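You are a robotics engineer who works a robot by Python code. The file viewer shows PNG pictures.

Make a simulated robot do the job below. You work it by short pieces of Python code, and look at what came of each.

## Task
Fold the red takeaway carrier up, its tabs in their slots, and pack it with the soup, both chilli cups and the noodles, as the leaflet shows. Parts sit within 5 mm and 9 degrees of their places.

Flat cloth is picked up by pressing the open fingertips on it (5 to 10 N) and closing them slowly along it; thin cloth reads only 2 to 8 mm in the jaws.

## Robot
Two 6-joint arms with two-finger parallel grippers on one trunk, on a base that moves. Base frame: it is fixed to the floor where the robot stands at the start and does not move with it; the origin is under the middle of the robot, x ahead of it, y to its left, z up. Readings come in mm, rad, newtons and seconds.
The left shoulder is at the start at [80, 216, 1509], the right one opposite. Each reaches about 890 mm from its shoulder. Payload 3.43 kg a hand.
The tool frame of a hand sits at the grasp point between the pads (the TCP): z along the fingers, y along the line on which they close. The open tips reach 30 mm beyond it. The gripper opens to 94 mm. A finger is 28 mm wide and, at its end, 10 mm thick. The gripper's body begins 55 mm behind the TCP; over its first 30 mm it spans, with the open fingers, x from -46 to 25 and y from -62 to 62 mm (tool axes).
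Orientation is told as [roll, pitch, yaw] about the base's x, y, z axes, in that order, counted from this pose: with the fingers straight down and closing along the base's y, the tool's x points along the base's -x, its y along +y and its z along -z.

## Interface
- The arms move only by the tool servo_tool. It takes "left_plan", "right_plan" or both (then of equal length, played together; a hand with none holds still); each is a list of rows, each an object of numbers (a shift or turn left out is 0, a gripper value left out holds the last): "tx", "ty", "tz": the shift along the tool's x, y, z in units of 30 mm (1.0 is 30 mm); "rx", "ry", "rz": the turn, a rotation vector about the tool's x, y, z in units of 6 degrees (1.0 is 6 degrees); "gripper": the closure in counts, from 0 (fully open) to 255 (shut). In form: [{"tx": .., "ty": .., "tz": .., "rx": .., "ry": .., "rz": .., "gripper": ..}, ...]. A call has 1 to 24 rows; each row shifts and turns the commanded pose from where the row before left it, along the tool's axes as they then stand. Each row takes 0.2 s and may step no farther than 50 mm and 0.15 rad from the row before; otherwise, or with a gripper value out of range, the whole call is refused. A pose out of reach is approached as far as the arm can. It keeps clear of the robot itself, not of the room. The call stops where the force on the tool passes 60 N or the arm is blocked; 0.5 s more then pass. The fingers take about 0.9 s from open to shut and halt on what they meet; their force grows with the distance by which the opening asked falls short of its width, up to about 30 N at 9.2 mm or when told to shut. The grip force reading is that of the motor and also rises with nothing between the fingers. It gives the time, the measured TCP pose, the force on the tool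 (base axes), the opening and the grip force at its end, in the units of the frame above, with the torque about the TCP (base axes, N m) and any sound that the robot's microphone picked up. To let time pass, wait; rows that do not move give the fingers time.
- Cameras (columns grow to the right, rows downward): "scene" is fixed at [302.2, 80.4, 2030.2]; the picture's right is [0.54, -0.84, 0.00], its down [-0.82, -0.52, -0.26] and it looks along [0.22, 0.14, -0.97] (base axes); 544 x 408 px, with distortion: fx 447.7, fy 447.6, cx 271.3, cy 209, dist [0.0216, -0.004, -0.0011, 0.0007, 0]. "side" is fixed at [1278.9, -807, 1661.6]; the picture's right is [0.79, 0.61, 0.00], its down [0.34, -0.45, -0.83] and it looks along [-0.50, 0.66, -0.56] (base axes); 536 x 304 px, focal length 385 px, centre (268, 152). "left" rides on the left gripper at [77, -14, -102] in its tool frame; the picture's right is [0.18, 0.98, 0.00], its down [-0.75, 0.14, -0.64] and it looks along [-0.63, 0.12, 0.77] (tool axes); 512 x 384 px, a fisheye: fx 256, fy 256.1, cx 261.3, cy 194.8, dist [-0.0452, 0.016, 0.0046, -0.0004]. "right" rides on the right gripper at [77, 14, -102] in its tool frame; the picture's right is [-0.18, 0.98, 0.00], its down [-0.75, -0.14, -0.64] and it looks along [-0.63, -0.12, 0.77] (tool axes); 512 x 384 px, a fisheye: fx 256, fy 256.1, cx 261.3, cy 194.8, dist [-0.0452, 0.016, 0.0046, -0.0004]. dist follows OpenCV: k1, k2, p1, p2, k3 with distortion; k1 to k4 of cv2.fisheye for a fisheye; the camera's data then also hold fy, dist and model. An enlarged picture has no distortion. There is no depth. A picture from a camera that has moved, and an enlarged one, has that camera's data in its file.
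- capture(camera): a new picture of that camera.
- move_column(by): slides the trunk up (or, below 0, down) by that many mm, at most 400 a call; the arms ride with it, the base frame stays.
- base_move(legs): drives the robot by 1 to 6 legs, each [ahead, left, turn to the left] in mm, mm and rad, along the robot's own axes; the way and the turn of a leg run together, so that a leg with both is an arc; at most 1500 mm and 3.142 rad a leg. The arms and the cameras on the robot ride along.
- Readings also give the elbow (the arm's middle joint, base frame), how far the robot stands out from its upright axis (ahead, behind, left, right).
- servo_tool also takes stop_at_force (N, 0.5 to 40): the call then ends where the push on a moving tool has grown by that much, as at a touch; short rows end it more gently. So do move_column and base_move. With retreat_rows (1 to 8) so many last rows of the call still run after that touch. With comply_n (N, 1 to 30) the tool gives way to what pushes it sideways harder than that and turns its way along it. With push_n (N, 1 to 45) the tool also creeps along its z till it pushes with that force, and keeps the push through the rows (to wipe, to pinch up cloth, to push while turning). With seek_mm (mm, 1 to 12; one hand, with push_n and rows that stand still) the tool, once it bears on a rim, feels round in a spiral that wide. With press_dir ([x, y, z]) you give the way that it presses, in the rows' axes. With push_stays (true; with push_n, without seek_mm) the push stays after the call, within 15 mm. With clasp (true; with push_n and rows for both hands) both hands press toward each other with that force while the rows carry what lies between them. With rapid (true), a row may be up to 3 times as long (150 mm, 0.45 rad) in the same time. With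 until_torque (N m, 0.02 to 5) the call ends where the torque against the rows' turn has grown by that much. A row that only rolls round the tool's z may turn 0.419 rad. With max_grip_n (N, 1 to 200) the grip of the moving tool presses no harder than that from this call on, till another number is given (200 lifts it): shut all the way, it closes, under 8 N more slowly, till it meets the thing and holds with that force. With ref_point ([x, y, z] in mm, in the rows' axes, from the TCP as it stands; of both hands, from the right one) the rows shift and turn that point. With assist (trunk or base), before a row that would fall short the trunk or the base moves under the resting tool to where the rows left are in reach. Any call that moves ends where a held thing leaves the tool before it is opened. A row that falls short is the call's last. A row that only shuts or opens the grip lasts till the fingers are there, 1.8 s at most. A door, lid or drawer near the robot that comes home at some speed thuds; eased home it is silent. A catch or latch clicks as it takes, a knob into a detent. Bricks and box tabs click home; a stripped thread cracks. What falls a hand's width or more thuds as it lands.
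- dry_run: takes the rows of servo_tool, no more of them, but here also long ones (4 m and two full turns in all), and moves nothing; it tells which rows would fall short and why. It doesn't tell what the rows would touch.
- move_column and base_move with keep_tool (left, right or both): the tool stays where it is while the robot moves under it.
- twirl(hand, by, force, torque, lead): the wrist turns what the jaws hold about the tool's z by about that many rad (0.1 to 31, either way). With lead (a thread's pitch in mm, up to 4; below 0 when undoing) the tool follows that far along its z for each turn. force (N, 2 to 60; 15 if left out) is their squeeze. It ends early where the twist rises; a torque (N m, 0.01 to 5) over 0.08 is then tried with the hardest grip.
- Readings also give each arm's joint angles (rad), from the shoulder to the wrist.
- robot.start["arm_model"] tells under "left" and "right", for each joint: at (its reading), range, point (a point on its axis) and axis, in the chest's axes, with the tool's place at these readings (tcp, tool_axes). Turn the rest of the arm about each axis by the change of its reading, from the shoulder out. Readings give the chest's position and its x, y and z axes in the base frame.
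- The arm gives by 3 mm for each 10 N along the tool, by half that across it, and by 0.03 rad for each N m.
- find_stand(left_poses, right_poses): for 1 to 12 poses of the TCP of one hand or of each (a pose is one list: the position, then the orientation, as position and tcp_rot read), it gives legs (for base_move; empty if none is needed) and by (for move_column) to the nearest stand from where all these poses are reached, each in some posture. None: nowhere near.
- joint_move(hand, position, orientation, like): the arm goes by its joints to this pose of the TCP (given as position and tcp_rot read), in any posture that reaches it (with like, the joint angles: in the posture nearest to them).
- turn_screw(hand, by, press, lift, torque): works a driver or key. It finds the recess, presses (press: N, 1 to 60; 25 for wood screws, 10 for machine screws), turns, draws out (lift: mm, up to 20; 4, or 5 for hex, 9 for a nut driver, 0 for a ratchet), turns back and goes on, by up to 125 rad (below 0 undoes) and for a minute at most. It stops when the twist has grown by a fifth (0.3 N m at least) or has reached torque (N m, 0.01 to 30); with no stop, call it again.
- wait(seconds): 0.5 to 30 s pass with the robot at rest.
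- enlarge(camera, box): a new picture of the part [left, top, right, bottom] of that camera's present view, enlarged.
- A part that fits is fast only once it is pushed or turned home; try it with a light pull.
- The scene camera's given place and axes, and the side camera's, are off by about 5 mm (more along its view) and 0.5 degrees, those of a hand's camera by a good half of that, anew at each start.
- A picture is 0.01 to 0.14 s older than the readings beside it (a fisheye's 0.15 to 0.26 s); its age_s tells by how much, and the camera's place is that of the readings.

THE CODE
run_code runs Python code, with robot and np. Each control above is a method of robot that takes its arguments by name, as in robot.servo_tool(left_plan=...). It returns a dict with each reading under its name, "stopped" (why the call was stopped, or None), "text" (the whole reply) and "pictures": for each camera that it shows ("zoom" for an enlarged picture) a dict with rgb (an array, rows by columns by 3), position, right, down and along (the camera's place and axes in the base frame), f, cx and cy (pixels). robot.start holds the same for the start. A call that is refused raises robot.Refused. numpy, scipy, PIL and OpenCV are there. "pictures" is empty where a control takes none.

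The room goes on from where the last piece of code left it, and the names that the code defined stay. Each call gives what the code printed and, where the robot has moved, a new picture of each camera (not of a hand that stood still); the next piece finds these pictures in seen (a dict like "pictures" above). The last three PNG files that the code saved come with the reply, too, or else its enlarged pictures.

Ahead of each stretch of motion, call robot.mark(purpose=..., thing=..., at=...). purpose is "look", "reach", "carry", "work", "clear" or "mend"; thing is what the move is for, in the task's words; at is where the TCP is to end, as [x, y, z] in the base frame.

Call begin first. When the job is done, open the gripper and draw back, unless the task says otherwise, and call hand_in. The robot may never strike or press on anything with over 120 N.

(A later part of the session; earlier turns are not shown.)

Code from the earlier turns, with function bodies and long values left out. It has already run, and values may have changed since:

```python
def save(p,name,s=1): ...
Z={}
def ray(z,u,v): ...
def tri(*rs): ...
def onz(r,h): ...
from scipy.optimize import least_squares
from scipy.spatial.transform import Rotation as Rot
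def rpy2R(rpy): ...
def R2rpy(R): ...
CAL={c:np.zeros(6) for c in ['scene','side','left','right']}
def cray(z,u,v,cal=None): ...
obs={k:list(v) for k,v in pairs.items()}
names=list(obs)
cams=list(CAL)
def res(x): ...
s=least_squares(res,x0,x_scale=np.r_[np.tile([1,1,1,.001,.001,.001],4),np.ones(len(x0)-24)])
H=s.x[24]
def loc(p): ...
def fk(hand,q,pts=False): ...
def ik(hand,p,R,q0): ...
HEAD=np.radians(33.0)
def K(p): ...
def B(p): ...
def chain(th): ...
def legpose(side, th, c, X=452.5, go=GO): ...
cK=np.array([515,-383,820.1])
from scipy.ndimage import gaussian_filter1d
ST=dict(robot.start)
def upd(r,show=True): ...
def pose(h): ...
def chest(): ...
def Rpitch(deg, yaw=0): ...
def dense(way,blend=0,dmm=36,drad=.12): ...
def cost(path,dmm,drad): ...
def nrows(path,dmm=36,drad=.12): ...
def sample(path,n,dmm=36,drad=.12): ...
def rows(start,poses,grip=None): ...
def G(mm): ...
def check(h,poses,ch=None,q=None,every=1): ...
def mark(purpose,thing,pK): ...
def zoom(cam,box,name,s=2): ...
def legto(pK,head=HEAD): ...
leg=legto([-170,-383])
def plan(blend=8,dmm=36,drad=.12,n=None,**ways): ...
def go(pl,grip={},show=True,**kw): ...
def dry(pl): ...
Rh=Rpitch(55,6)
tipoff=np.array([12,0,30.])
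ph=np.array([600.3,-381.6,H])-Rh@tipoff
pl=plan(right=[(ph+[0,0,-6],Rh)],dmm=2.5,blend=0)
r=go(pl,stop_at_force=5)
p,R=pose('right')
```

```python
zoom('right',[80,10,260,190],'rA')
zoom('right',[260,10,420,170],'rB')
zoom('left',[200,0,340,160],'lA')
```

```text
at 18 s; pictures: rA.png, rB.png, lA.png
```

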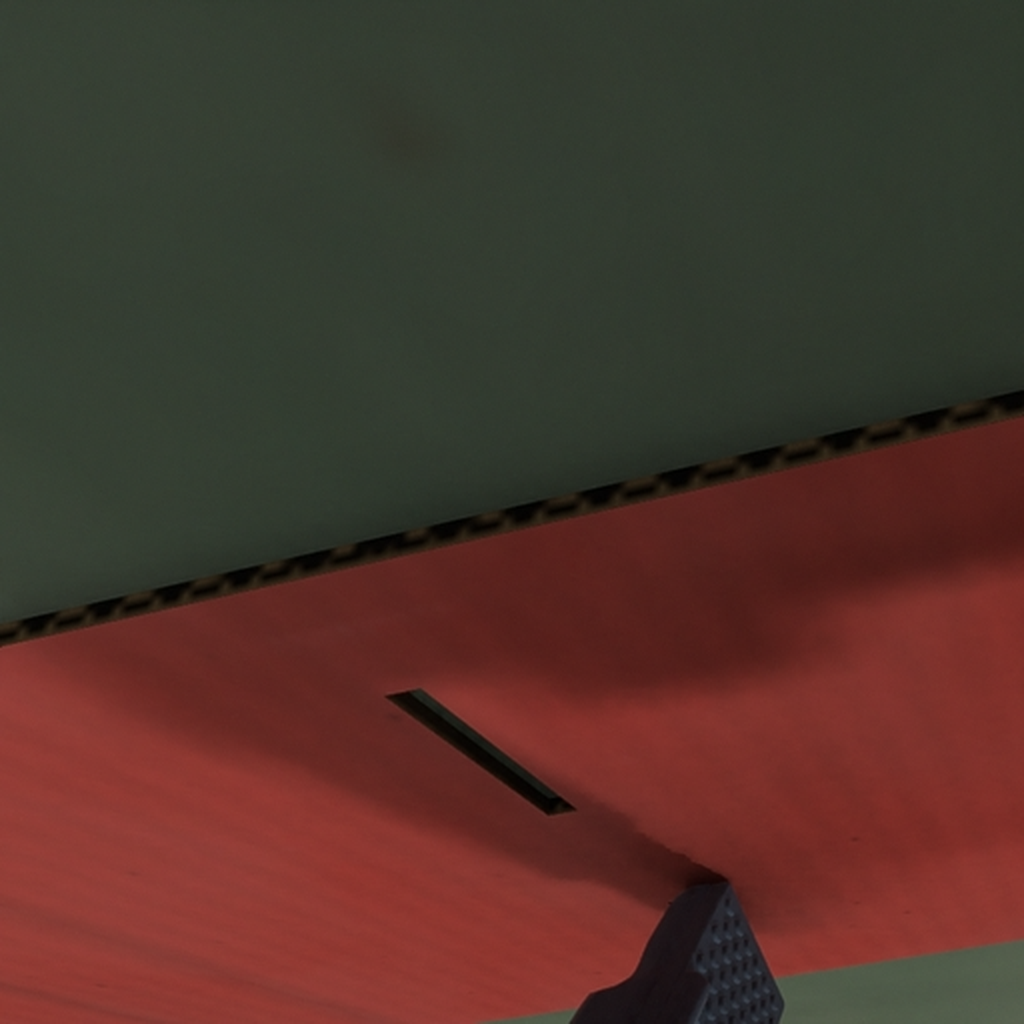

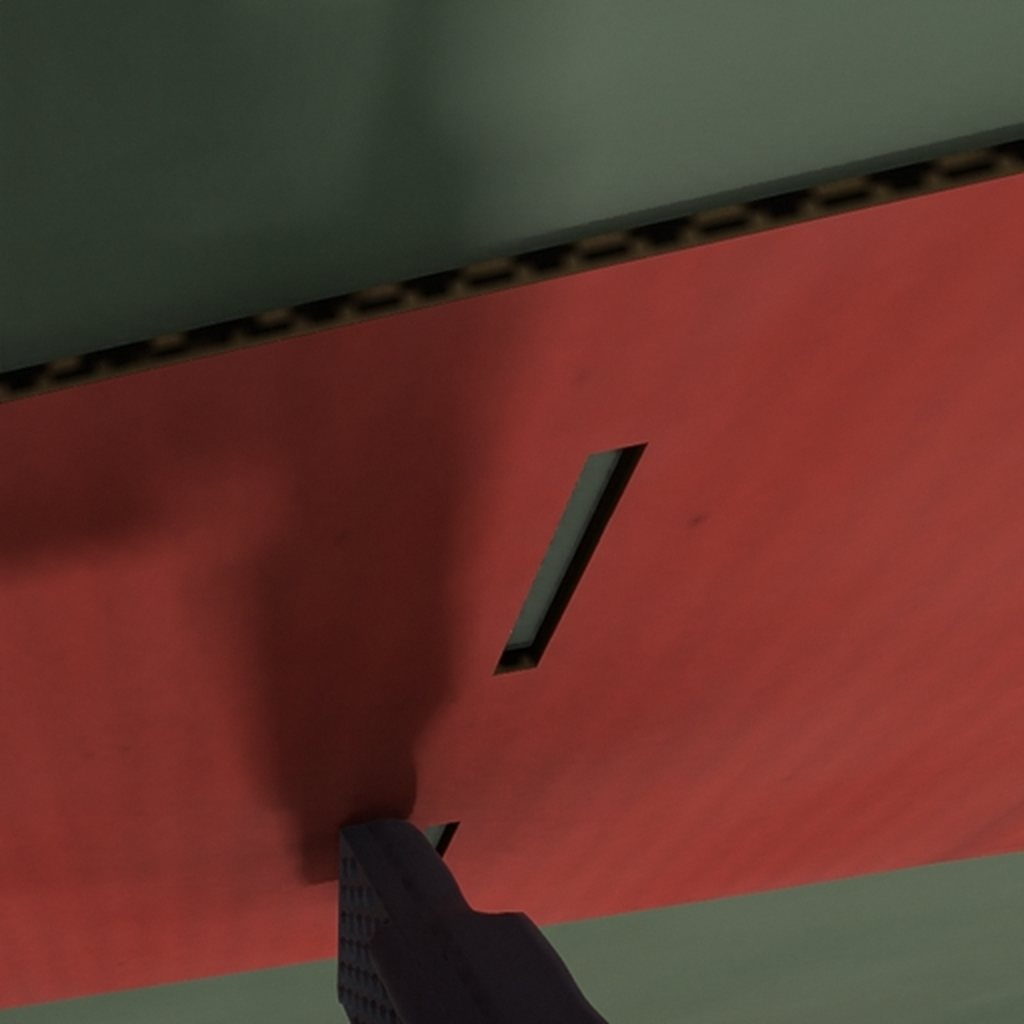

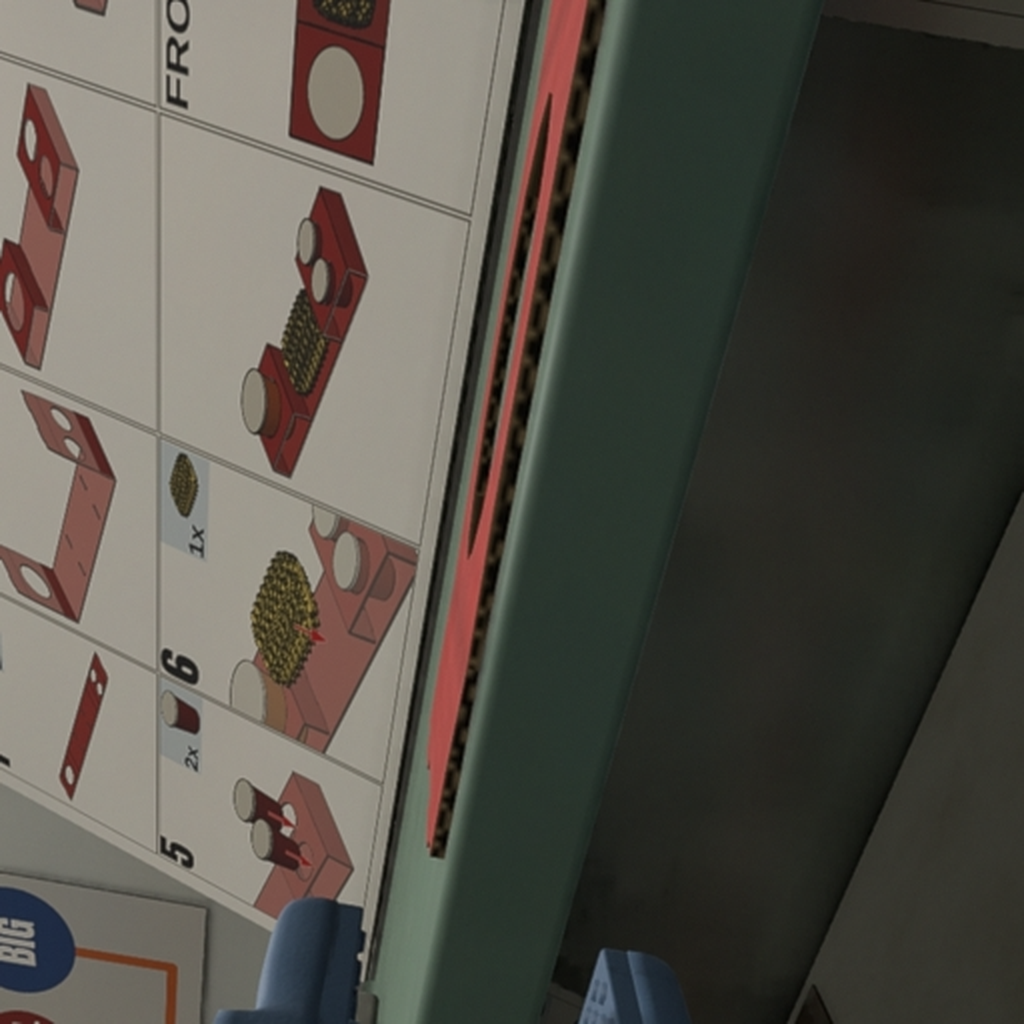

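```python
def quadc(a,b,c,d):
    h=lambda p:np.array([*p,1.]); x=np.cross(np.cross(h(a),h(c)),np.cross(h(b),h(d))); return tuple(x[:2]/x[2])
obs['slotRn'].append(('rA',*quadc((385,696),(420,688),(577,810),(548,815))))
obs['slotLn'].append(('rB',*quadc((590,455),(648,442),(538,666),(493,675))))
obs['Lnear'].append(('lA',431,856))
def tool2b(name,p):
    z=Z[name]; h=z['cam']
    return z.get('tcp',np.array(robot.start[h+'_position']))+z.get('Rt',rpy2R(robot.start[h+'_tcp_rot']))@np.array(p,float)
fing=[(('rA',729,882),1,-47),(('rB',341,827),1,47),(('rB',338,999),-1,47),(('rg',720,158),1,-47),(('lA',607,950),1,14.9),(('lA',363,907),1,-14.9),(('lf',822,593),1,-47.1)]
_res=res
def res2(x):
    cal={c:x[6*i:6*i+6] for i,c in enumerate(cams)}; w=x[-1]
    out=list(_res(x[:-1]))
    for ob,sx,y in fing:
        o,d=cray(*ob,cal=cal); out+=list(np.cross(tool2b(ob[0],[sx*w,y,30])-o,d)/0.5)
    out.append((x[24]-(824.4-(w-12)*.574))/.5)
    return np.array(out)
x0=np.r_[s.x,12]
s2=least_squares(res2,x0,x_scale=np.r_[np.tile([1,1,1,.001,.001,.001],4),np.ones(len(x0)-24)])
print(s2.cost,s2.x[24],s2.x[-1],s2.fun[-22:])
for i,c in enumerate(cams): CAL[c]=s2.x[6*i:6*i+6]; print(c,CAL[c][:3],np.degrees(CAL[c][3:]))
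PT=dict(zip(names,s2.x[25:-1].reshape(-1,3))); H=s2.x[24]
C=np.mean([PT[k] for k in ['slotLn','slotLf','slotRn','slotRf']],0)
U=PT['Rn2']+PT['Rf2']-PT['Ln2']-PT['Lf2'];U[2]=0;U/=np.linalg.norm(U);V=np.cross([0,0,1],U)
print(K(C),np.degrees(np.arctan2(V[1],V[0])))
for n in names: print(n,K(PT[n]),loc(PT[n]),np.array([np.linalg.norm(np.cross(PT[n]-cray(*o)[0],cray(*o)[1])) for o in obs[n]]))
for ob in [('rA',385,696),('rA',420,688),('rA',577,810),('rA',548,815),('rB',590,455),('rB',648,442),('rB',538,666),('rB',493,675),('rB',512,288),('rB',512,256),('rA',512,531),('rA',512,506),('d1',351,2),('d1',242,604),('d3',10,604)]:
    p=onz(cray(*ob),H); print(ob,loc(p),K(p))
print(loc(cray('rB',1,1)[0]))
for ob in [('lA',431,856),('lA',445,858)]:
    o,d=cray(*ob); print(K(o+d*((PT['Lnear']-o)@d)))
```

```text
60.469637397039094 822.5909867816789 13.894177454467908 [-1.43  1.03 -2.36 -1.2   1.84  1.38 -0.16  0.64  1.13 -0.79 -3.13  1.11 -2.46  1.87  1.72  1.87 -1.08  1.64  0.22  1.53 -0.25 -1.44]
scene [-4.52 -1.18  1.66] [-0.21  0.69  0.54]
side [-2.51  4.74 -1.58] [-0.21 -0.24  0.06]
left [ 4.76 -2.21 -2.8 ] [ 0.18 -0.05 -0.15]
right [-0.09  1.02 -2.49] [-0.27  0.13 -0.46]
[ 586.68 -381.11  822.72] 39.10678479941668
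Lnear [497.62 -70.2  822.29] [-318.62  -55.48   -0.3 ] [0.25 0.6  0.5  0.72 0.47]
Lfar [608.57 -57.96 822.33] [-318.99   56.14   -0.26] [0.39 0.45 0.2  0.96]
Ln2 [ 506.77 -197.29  822.38] [-191.28  -59.9    -0.21] [0.18 0.25]
Lf2 [ 625.87 -184.45  822.51] [-191.38   59.89   -0.08] [0.35 0.34]
slotLn [ 550.41 -323.51  822.65] [-61.14 -29.94   0.06] [0.18 0.22 0.21 0.16 0.14]
slotLf [ 609.92 -316.96  822.73] [-61.31  29.93   0.14] [0.24 0.31 0.21 0.27]
slotRn [ 563.35 -444.96  822.68] [ 61.   -29.99   0.09] [0.3  0.27 0.43 0.49 0.3 ]
slotRf [ 623.04 -439.02  822.82] [61.45 30.    0.22] [0.05 0.11 0.17]
Rn2 [ 547.41 -577.88  822.45] [191.47 -59.98  -0.15] [0.2  0.23]
Rf2 [ 666.69 -565.21  822.47] [191.56  59.97  -0.12] [0.14 0.14]
Rnear [ 564.93 -704.27  822.5 ] [319.01 -56.01  -0.09] [0.09 0.1 ]
Rfar [ 676.12 -692.61  822.83] [319.25  55.8    0.24] [0.15 0.26 0.42]
soup [561.1  336.63 901.4 ] [-716.39   50.91   78.81] [0.05 0.05]
ch1 [669.01 335.02 883.3 ] [-703.31  158.05   60.71] [0.42 0.3  0.41]
ch2 [625.85 120.84 883.88] [-494.94   92.35   61.29] [0.16 0.31 0.44]
bNR [511.03  87.36 828.29] [-473.86  -25.38    5.7 ] [0.72 0.35 0.66]
bNL [510.53 388.18 828.69] [-773.02    6.12    6.09] [0.43 0.44 0.48]
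bFR [710.05  88.61 828.88] [-453.94  172.64    6.29] [0.31 0.31]
('rA', 385, 696) [ 63.19 -43.42   0.  ] [ 550.22 -448.56  822.59]
('rA', 420, 688) [ 58.66 -43.55   0.  ] [ 549.62 -444.07  822.59]
('rA', 577, 810) [ 58.54 -16.     0.  ] [ 577.   -441.02  822.59]
('rA', 548, 815) [ 63.02 -16.06   0.  ] [ 577.41 -445.49  822.59]
('rB', 590, 455) [-58.85 -43.55   0.  ] [ 537.11 -327.23  822.59]
('rB', 648, 442) [-63.45 -43.67   0.  ] [ 536.51 -322.67  822.59]
('rB', 538, 666) [-63.51 -16.19   0.  ] [ 563.82 -319.68  822.59]
('rB', 493, 675) [-58.77 -16.05   0.  ] [ 564.47 -324.38  822.59]
('rB', 512, 288) [-47.7  -59.53   0.  ] [ 522.42 -340.02  822.59]
('rB', 512, 256) [-47.02 -61.77   0.  ] [ 520.26 -340.93  822.59]
('rA', 512, 531) [ 34.86 -59.44   0.  ] [ 531.28 -422.1   822.59]
('rA', 512, 506) [ 33.06 -61.75   0.  ] [ 528.8  -420.55  822.59]
('d1', 351, 2) [-378.72  -55.42    0.  ] [491.29 -10.44 822.59]
('d1', 242, 604) [-42.05 -90.61   0.  ] [ 492.11 -348.94  822.59]
('d3', 10, 604) [ 338.01 -130.9     0.  ] [ 492.48 -731.13  822.59]
[ -14.42 -117.41   71.29]
[497.62 -70.12 822.76]
[497.5  -70.28 820.11]
at 18 s; pictures: none, as the robot has not moved
```

```python
p,R=pose('right'); Rz=Rot.from_euler('z',-6.1,degrees=True).as_matrix(); c0=K(C)
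pt=np.array([515.5,-382,c0[2]])+Rz@(p-c0)
pl=plan(right=[(pt,Rz@R)],dmm=9,blend=0)
mark('work','red takeaway carrier',pt)
r=go(pl,push_n=9,press_dir=[float(x) for x in R.T@[0,0,-1]],push_stays=True)
zoom('scene',[255,196,345,264],'s1')
zoom('scene',[332,196,422,264],'s2')
zoom('scene',[418,196,508,264],'s3')
```

```text
t 20.7 stopped: None
  left K [399.31 -78.79 818.6 ] F [-0.2   0.25  0.  ] T [-0.   -0.02  0.01] gap 29.8 0.0 q [ 0.33 -0.15  1.98  0.92 -0.4   0.7 ]
  right K [ 522.53 -383.69  855.6 ] F [ 3.87 -0.84 10.  ] T [-0.03 -0.22  0.03] gap 93.8 0.1 q [-0.42  0.68  1.47 -0.24 -1.56  0.34]
   ["right joints allow a turn about the tool's z of: [2.618, -3.316]"]
  miss right [ 0.29 -0.47 -0.2 ] [ 0.05 -0.8   0.35]
at 21 s; pictures: scene, right, side, s1.png, s2.png, s3.png
```

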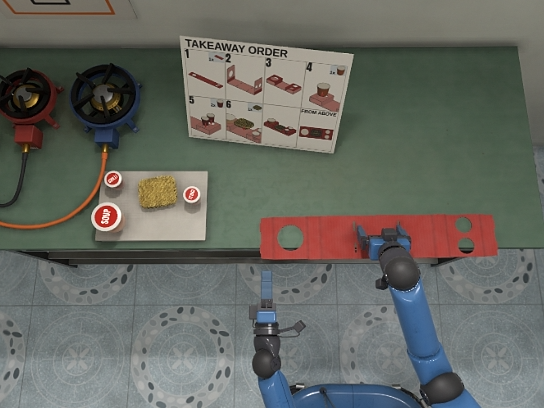

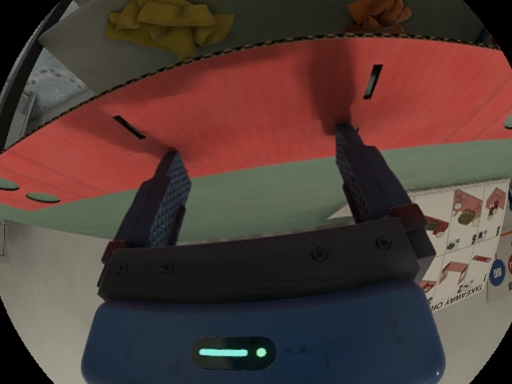

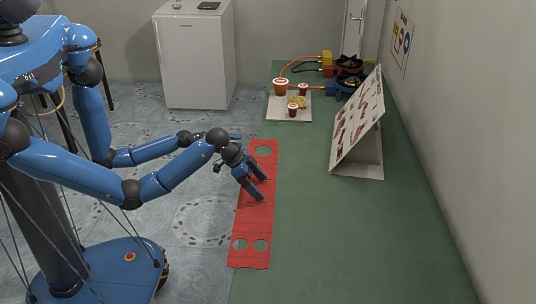

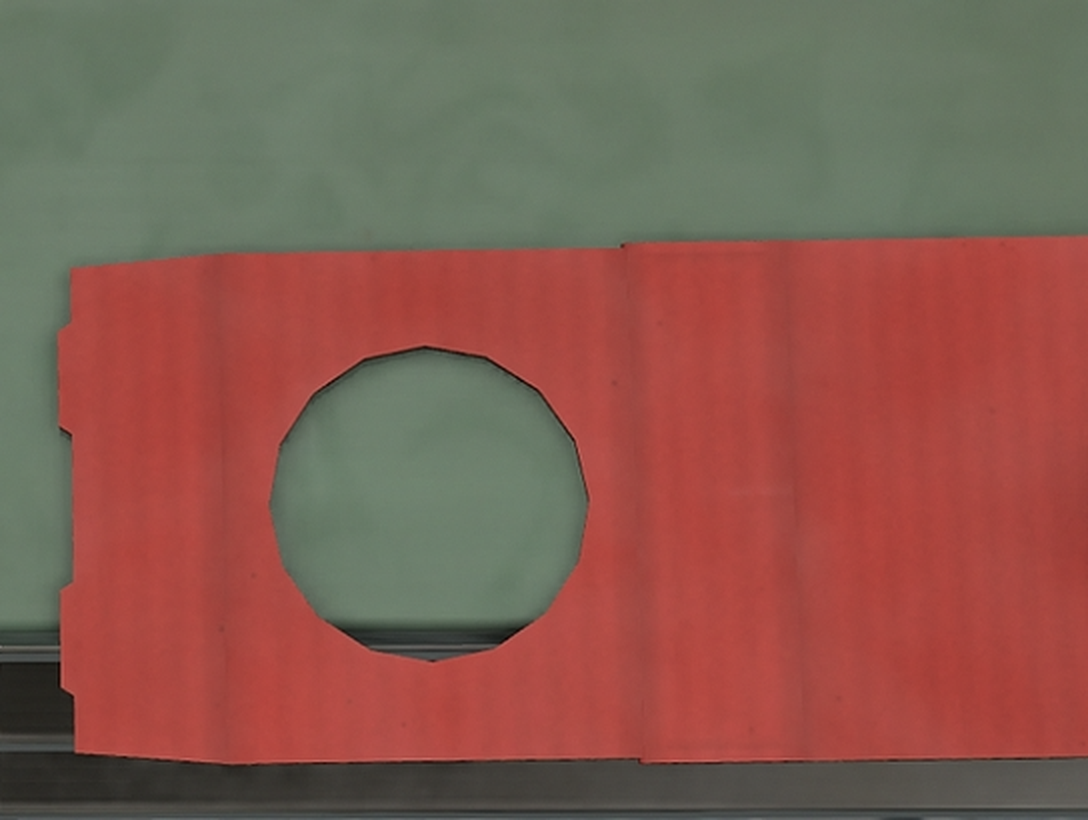

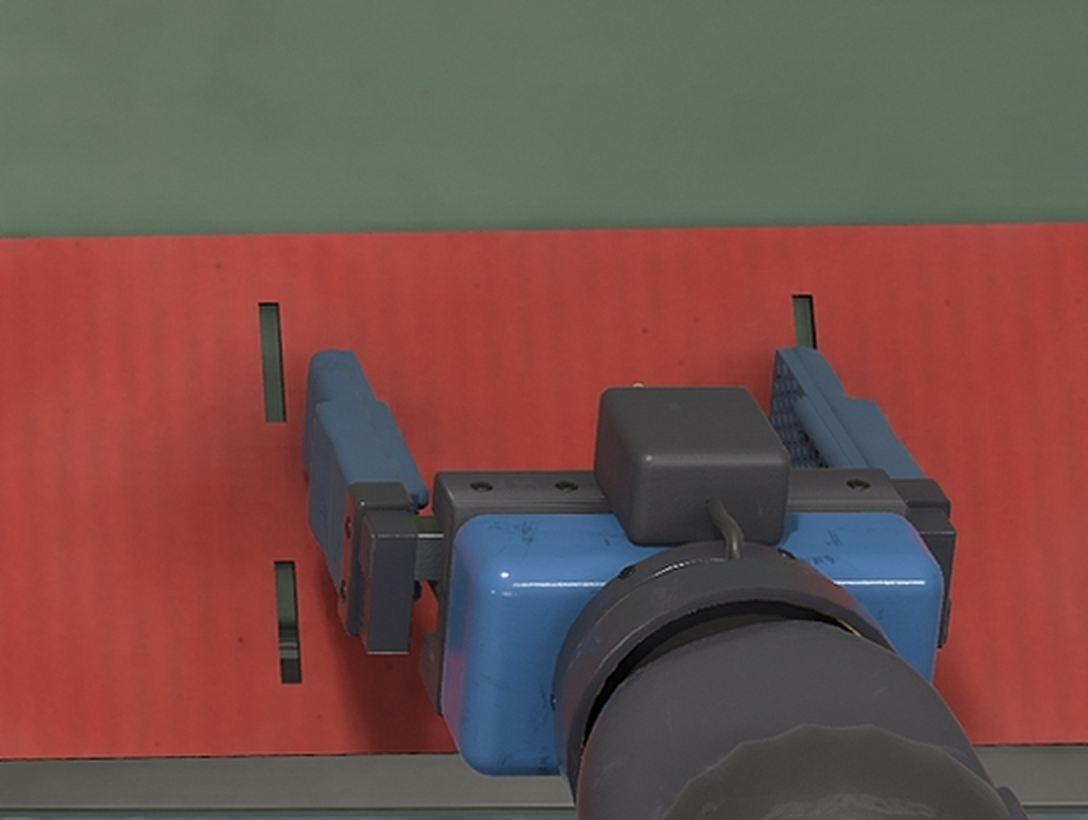

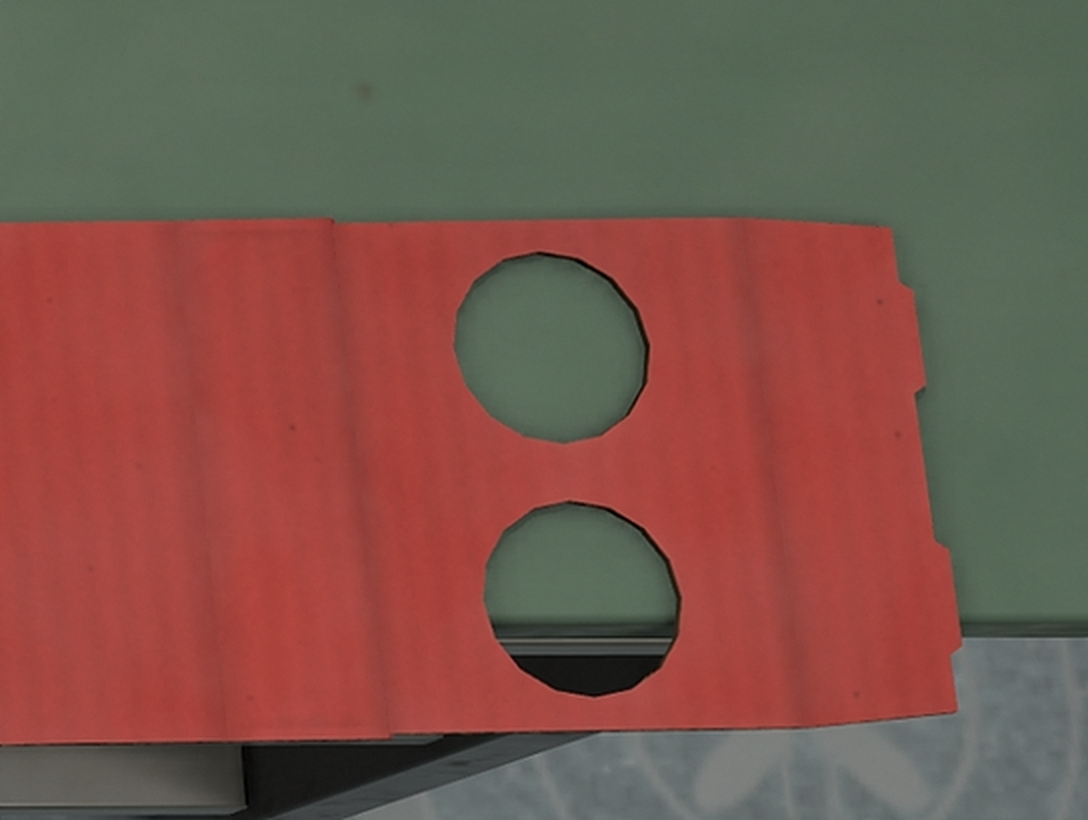

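```python
def kz(ob,h=None): return K(onz(cray(*ob),H if h is None else h))
q={n:kz(ob) for n,ob in dict(Lf=('s1',71,267),Ln=('s1',75,751),Lf2=('s1',624,243),Ln2=('s1',641,762),Rf2=('s3',331,218),Rn2=('s3',391,737),Rf=('s3',891,228),Rn=('s3',957,711),e1=('s1',20,645),e2=('s3',1000,636)).items()}
for n in q: print(n,q[n])
cc=np.mean([q[n] for n in list(q)[:8]],0); d=q['Lf']+q['Ln']-q['Rf']-q['Rn']; yaw=np.arctan2(-d[0],d[1]); print(cc,np.degrees(yaw))
def proj(z,pB):
    if isinstance(z,str): z=Z[z]
    c=CAL[z['cam']]; A=z['Rt'] if z['cam'] in('left','right') else np.eye(3)
    d=Rot.from_rotvec(A@c[3:]).inv().apply(np.atleast_2d(pB)-(z['position']+A@c[:3]))
    M=np.linalg.inv(np.array([z['right'],z['down'],z['along']]).T); d=d@M.T
    return np.c_[d[:,0]/d[:,2]*z['f']+z['cx'],d[:,1]/d[:,2]*z['f']+z['cy']]
CR=Rot.from_euler('z',yaw).as_matrix()
from scipy.ndimage import map_coordinates
for nm,side in(('s1',1),('s3',-1)):
    for u0 in(155,191,285):
        us=np.arange(u0-6,u0+6,.1); prof=[]
        for u in us:
            P=np.array([B(cc+CR@[v,side*u,0]) for v in np.linspace(-52,52,60)]); px=proj(nm,P)
            prof.append(map_coordinates(Z[nm]['rgb'][:,:,0].astype(float),[px[:,1],px[:,0]],order=1).mean())
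        print(nm,us[np.argmin(gaussian_filter1d(prof,4))])
zoom('left',[170,0,330,170],'lA')
```

```text
Lf [574.1  -62.34 822.59]
Ln [462.3  -63.8  822.59]
Lf2 [ 579.56 -189.7   822.59]
Ln2 [ 459.64 -191.09  822.59]
Rf2 [ 584.78 -572.09  822.59]
Rn2 [ 464.99 -574.04  822.59]
Rf [ 582.2  -700.28  822.59]
Rn [ 470.68 -701.53  822.59]
e1 [486.37 -51.24 822.59]
e2 [ 487.66 -713.31  822.59]
[ 522.28 -381.86  822.59] 0.7407689252070657
s1 154.4999999999997
s1 190.4999999999997
s1 284.7000000000013
s3 154.3999999999997
s3 190.69999999999968
s3 284.50000000000125
at 21 s; pictures: lA.png
```

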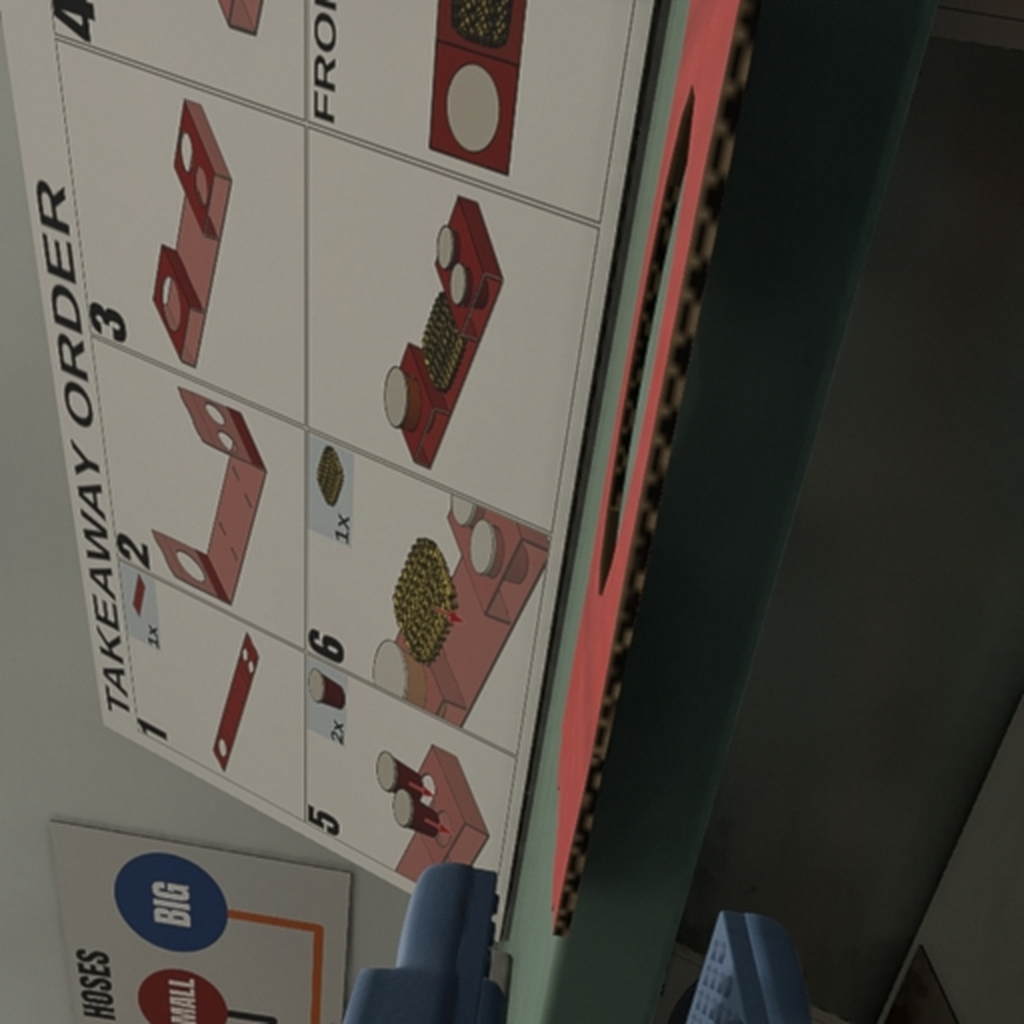

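```python
def kx(ob,X):
    o,d=cray(*ob); o=K(o); d=K(d); return o+d*(X-o[0])/d[0]
print(kx(('lA',553,935),462.3),kx(('lA',570,937),462.3))
L0,L1,L2,L3=155.05,36.2,94.0,36.8; GO=18.1
cK=np.array([cc[0],cc[1],821.35])
def lp(side,th,v,go=GO):
    p,R=legpose(side,th,np.zeros(3),X=v,go=go); return cK+CR@p, CR@R
vL=-63.0
tgt=lp(1,[0,0,0],vL); print(tgt[0])
mark('reach','carrier flap at the soup end',tgt[0])
pl=plan(left=[tgt],dmm=14,blend=0)
r=go(pl,grip={'left':G(16)})
zoom('left',[190,70,320,200],'lA')
zoom('scene',[240,220,310,272],'s1')
```

```text
[462.3  -64.92 823.02] [462.3  -65.11 819.98]
[455.37 -79.35 821.35]
t 22.4 stopped: None
  left K [452.77 -79.64 821.5 ] F [0.78 0.09 0.1 ] T [-0.03  0.02  0.  ] gap 15.8 0.2 q [ 0.27 -0.01  1.84  0.77 -0.36  0.83]
  right K [ 522.44 -383.63  855.5 ] F [ 3.03 -0.3  10.7 ] T [-0.01 -0.12  0.03] gap 93.8 0.0 q [-0.42  0.68  1.47 -0.24 -1.56  0.34]
   ["left joints allow a turn about the tool's z of: [3.84, -2.094]"]
  miss left [-2.6  -0.3   0.15] [ 0.06 -0.07 -0.04]
at 22 s; pictures: scene, left, side, lA.png, s1.png
```

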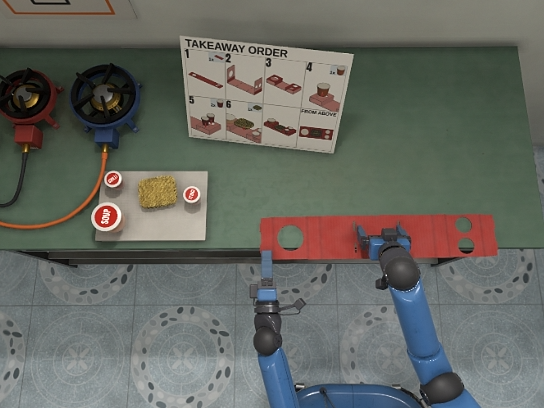

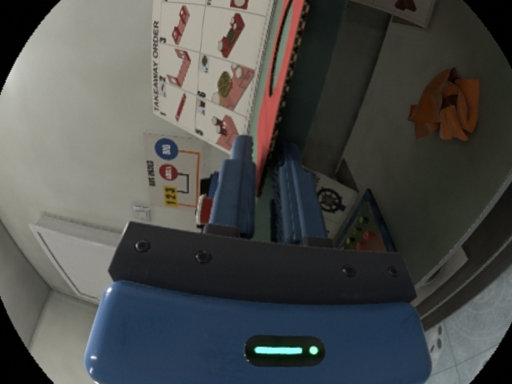

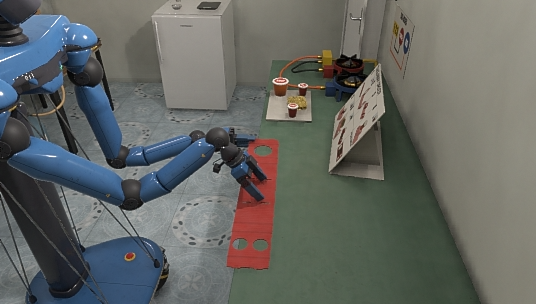

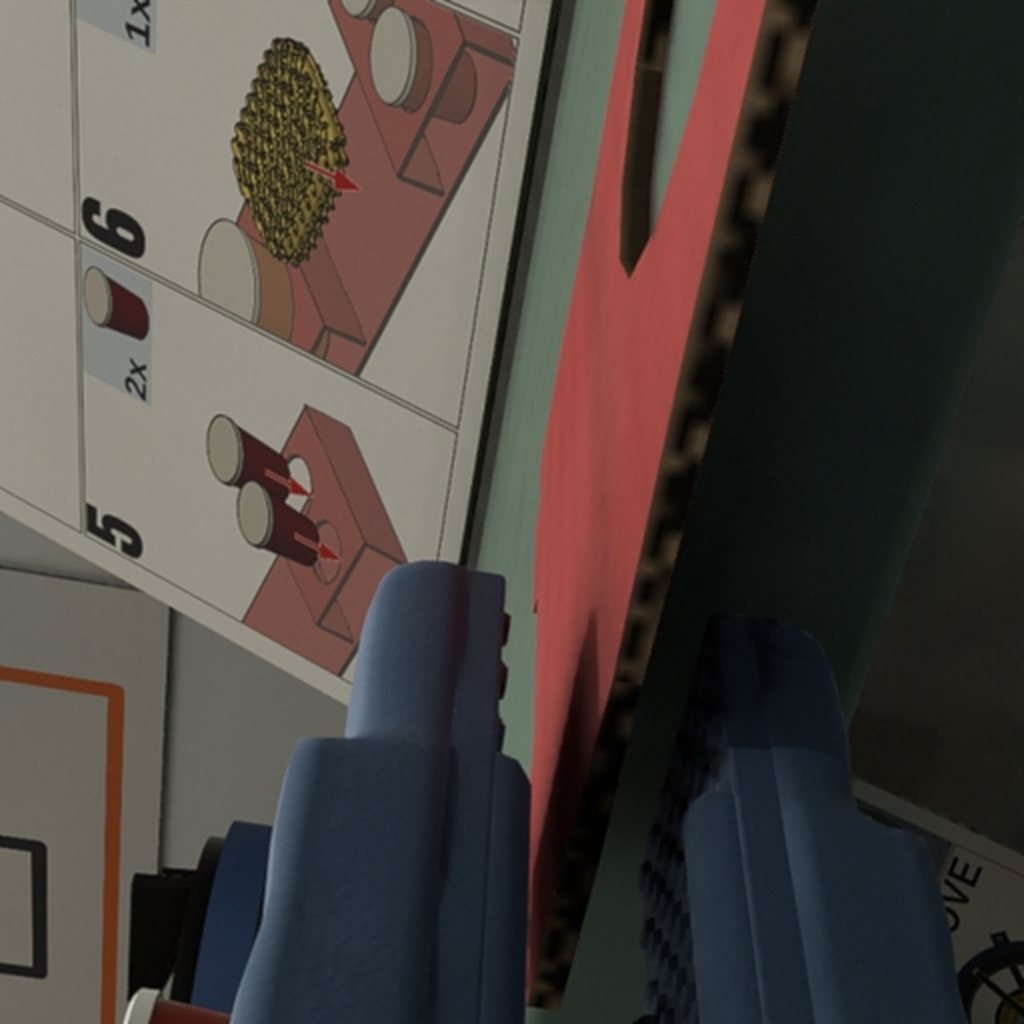

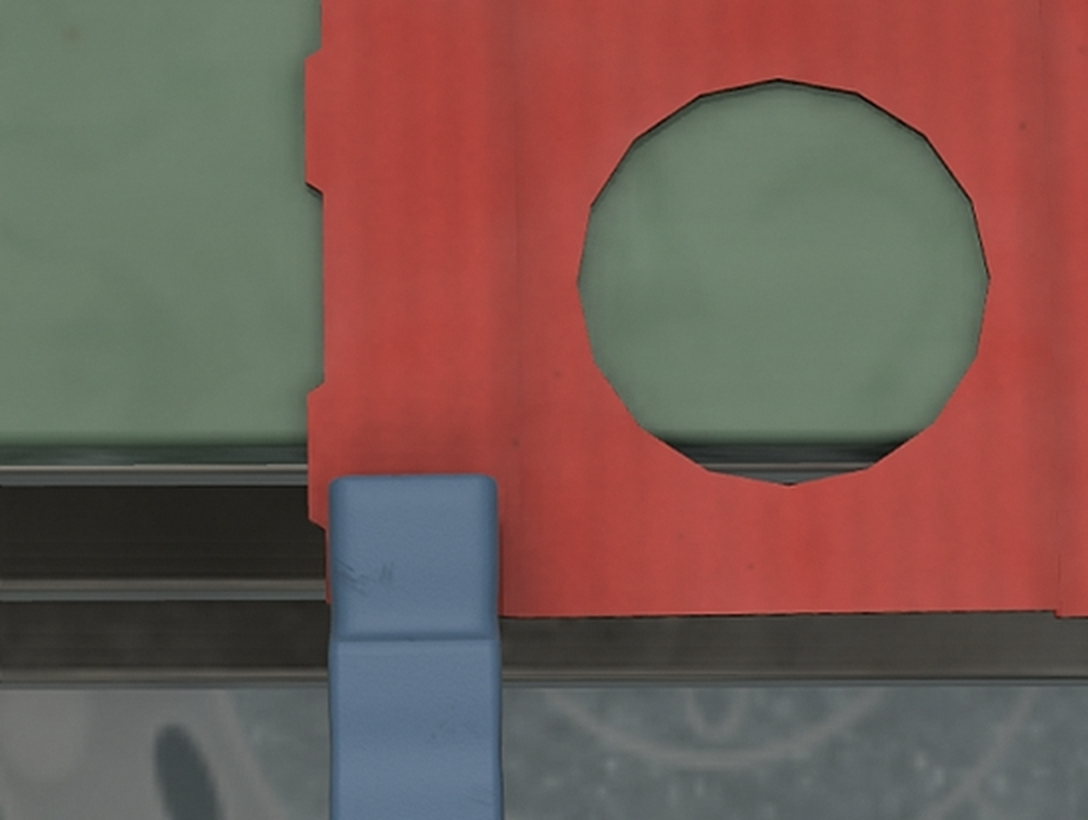

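```python
print(kz(('s1',330,478),837),kz(('s1',499,476),837))
mark('work','carrier flap at the soup end',pose('left')[0])
r=upd(robot.servo_tool(left_plan=[{'gripper':255}]))
GR={}
def setgrip(h,side,th):
    p0,Ra=lp(side,th,0,0); p,R=pose(h); GR[h]=(side,Ra.T@(p-p0),Ra.T@R); print(h,GR[h][1],np.degrees(Rot.from_matrix(GR[h][2]).as_rotvec()))
def hp(h,th):
    side,o,Rr=GR[h]; p0,Ra=lp(side,th,0,0); return p0+Ra@o,Ra@Rr
from scipy.interpolate import PchipInterpolator
def foldpath(h,keys,m=200):
    keys=np.array(keys,float); t=np.r_[0,np.cumsum(np.linalg.norm(np.diff(keys,axis=0),axis=1))]
    return [hp(h,th) for th in PchipInterpolator(t,keys)(np.linspace(0,t[-1],m))]
def angles(h):
    side,o,Rr=GR[h]; p,R=pose(h); Ra=R@Rr.T; h3=CR.T@(p-Ra@o-cK); e=-(CR.T@Ra)[:,0]
    x,z=side*h3[1]-L0,h3[2]; c=(x*x+z*z-L1**2-L2**2)/(2*L1*L2); t2=np.arccos(min(1,c)); t1=np.arctan2(z,x)-np.arctan2(L2*np.sin(t2),L1+L2*np.cos(t2))
    a=np.arctan2(e[2],side*e[1]); a=a+2*np.pi if a<-.5 else a
    th=np.degrees([t1,t2,a-t1-t2]); tip=h3+L3*e
    print(h,'angles',th,'r',round(np.hypot(x,z),2),'tab tip v,u,z',tip,'axis',(CR.T@Ra)[:,2]*57.3); return th
setgrip('left',1,[0,0,0])
fp=foldpath('left',[[0,0,0],[10,15,5],[35,25,12],[96,28,16]])
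pl={'left':sample(fp,nrows(fp,drad=.115),drad=.115)}
print(len(pl['left'])); check('left',pl['left']); dry(pl)
assert 0<ST['left_finger_gap']<4
mark('work','carrier end wall at the soup end',fp[-1][0])
r=go(pl)
angles('left')
zoom('side',[200,80,340,200],'d1')
```

```text
[481.68 -64.61 837.  ] [481.99 -93.85 837.  ]
t 23.2 stopped: None
  left K [452.57 -79.76 821.7 ] F [-0.83  0.18 -0.1 ] T [ 0.04  0.   -0.03] gap 1.9 30.4 q [ 0.27 -0.01  1.84  0.77 -0.36  0.83]
  right K [ 522.44 -383.63  855.5 ] F [ 3.12 -0.71  9.6 ] T [-0.05 -0.16  0.  ] gap 93.8 0.1 q [-0.42  0.68  1.47 -0.24 -1.56  0.34]
   ["left joints allow a turn about the tool's z of: [3.84, -2.094]"]
left [-17.73  -0.35 -65.8 ] [0.07 0.04 0.06]
23
left err 0.0 margin 0.4 end [-0.35  0.14  2.07 -0.58 -0.73 -0.42] min [-0.35 -0.01  1.85 -0.58 -0.74 -0.42] max [ 0.27  0.14  2.17  0.75 -0.36  0.81] step 0.0667261717164519
every row is in reach
t 28.8 stopped: None
  left K [ 454.94 -296.99  944.5 ] F [-2.37 -1.44  1.  ] T [-0.08 -0.11 -0.05] gap 1.9 30.0 q [-0.35  0.14  2.07 -0.57 -0.73 -0.43]
  right K [ 522.75 -384.07  855.5 ] F [ 3.25 -0.32  9.8 ] T [-0.05 -0.16 -0.08] gap 93.9 0.1 q [-0.42  0.68  1.47 -0.24 -1.56  0.34]
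   ["left joints allow a turn about the tool's z of: [2.443, -1.92]"]
  miss left [-0.45  0.83 -1.91] [-0.11 -0.04 -0.25]
left angles [90.47 35.73 13.69] r 125.18 tab tip v,u,z [ -0.51  71.08 135.75] axis [57.3  -0.25  0.04]
at 29 s; pictures: scene, left, side, d1.png
```

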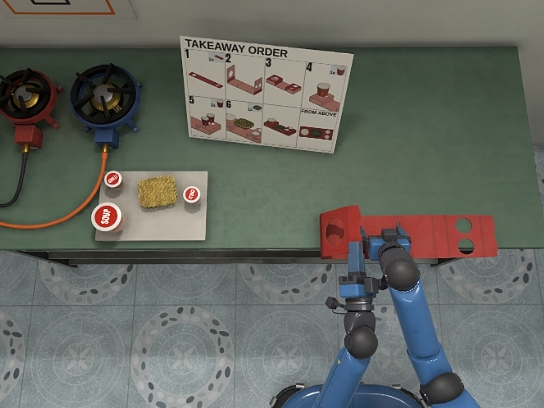

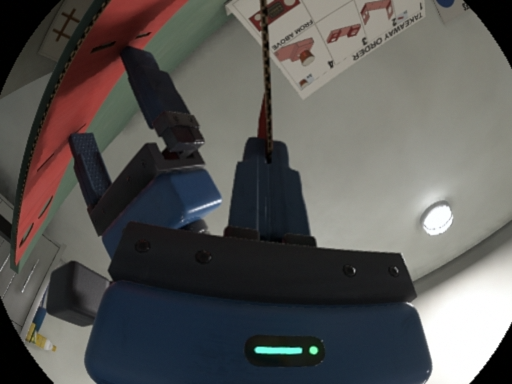

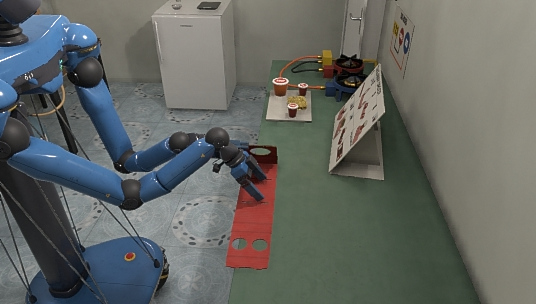

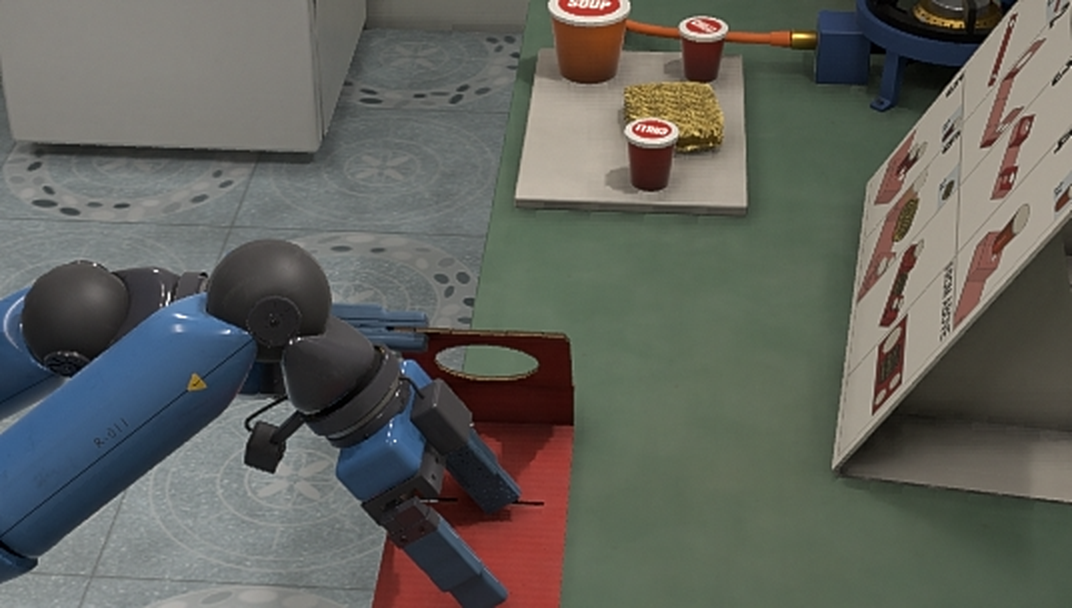

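```python
r=upd(robot.wait(seconds=1.5))
zoom('scene',[312,195,442,315],'s1')
zoom('left',[20,20,280,340],'lA')
save(robot.capture(camera='right')['pictures']['right'],'rA.png',2)
```

```text
t 30.3 stopped: None
  left K [ 454.97 -296.77  944.5 ] F [-2.8  -0.45  1.7 ] T [-0.11 -0.11 -0.06] gap 1.9 30.1 q [-0.35  0.14  2.07 -0.57 -0.73 -0.43]
  right K [ 522.84 -384.13  855.5 ] F [4.41 2.38 9.2 ] T [-0.05 -0.17 -0.02] gap 93.8 0.1 q [-0.42  0.68  1.47 -0.24 -1.56  0.34]
at 30 s; pictures: scene, side, s1.png, lA.png, rA.png
```

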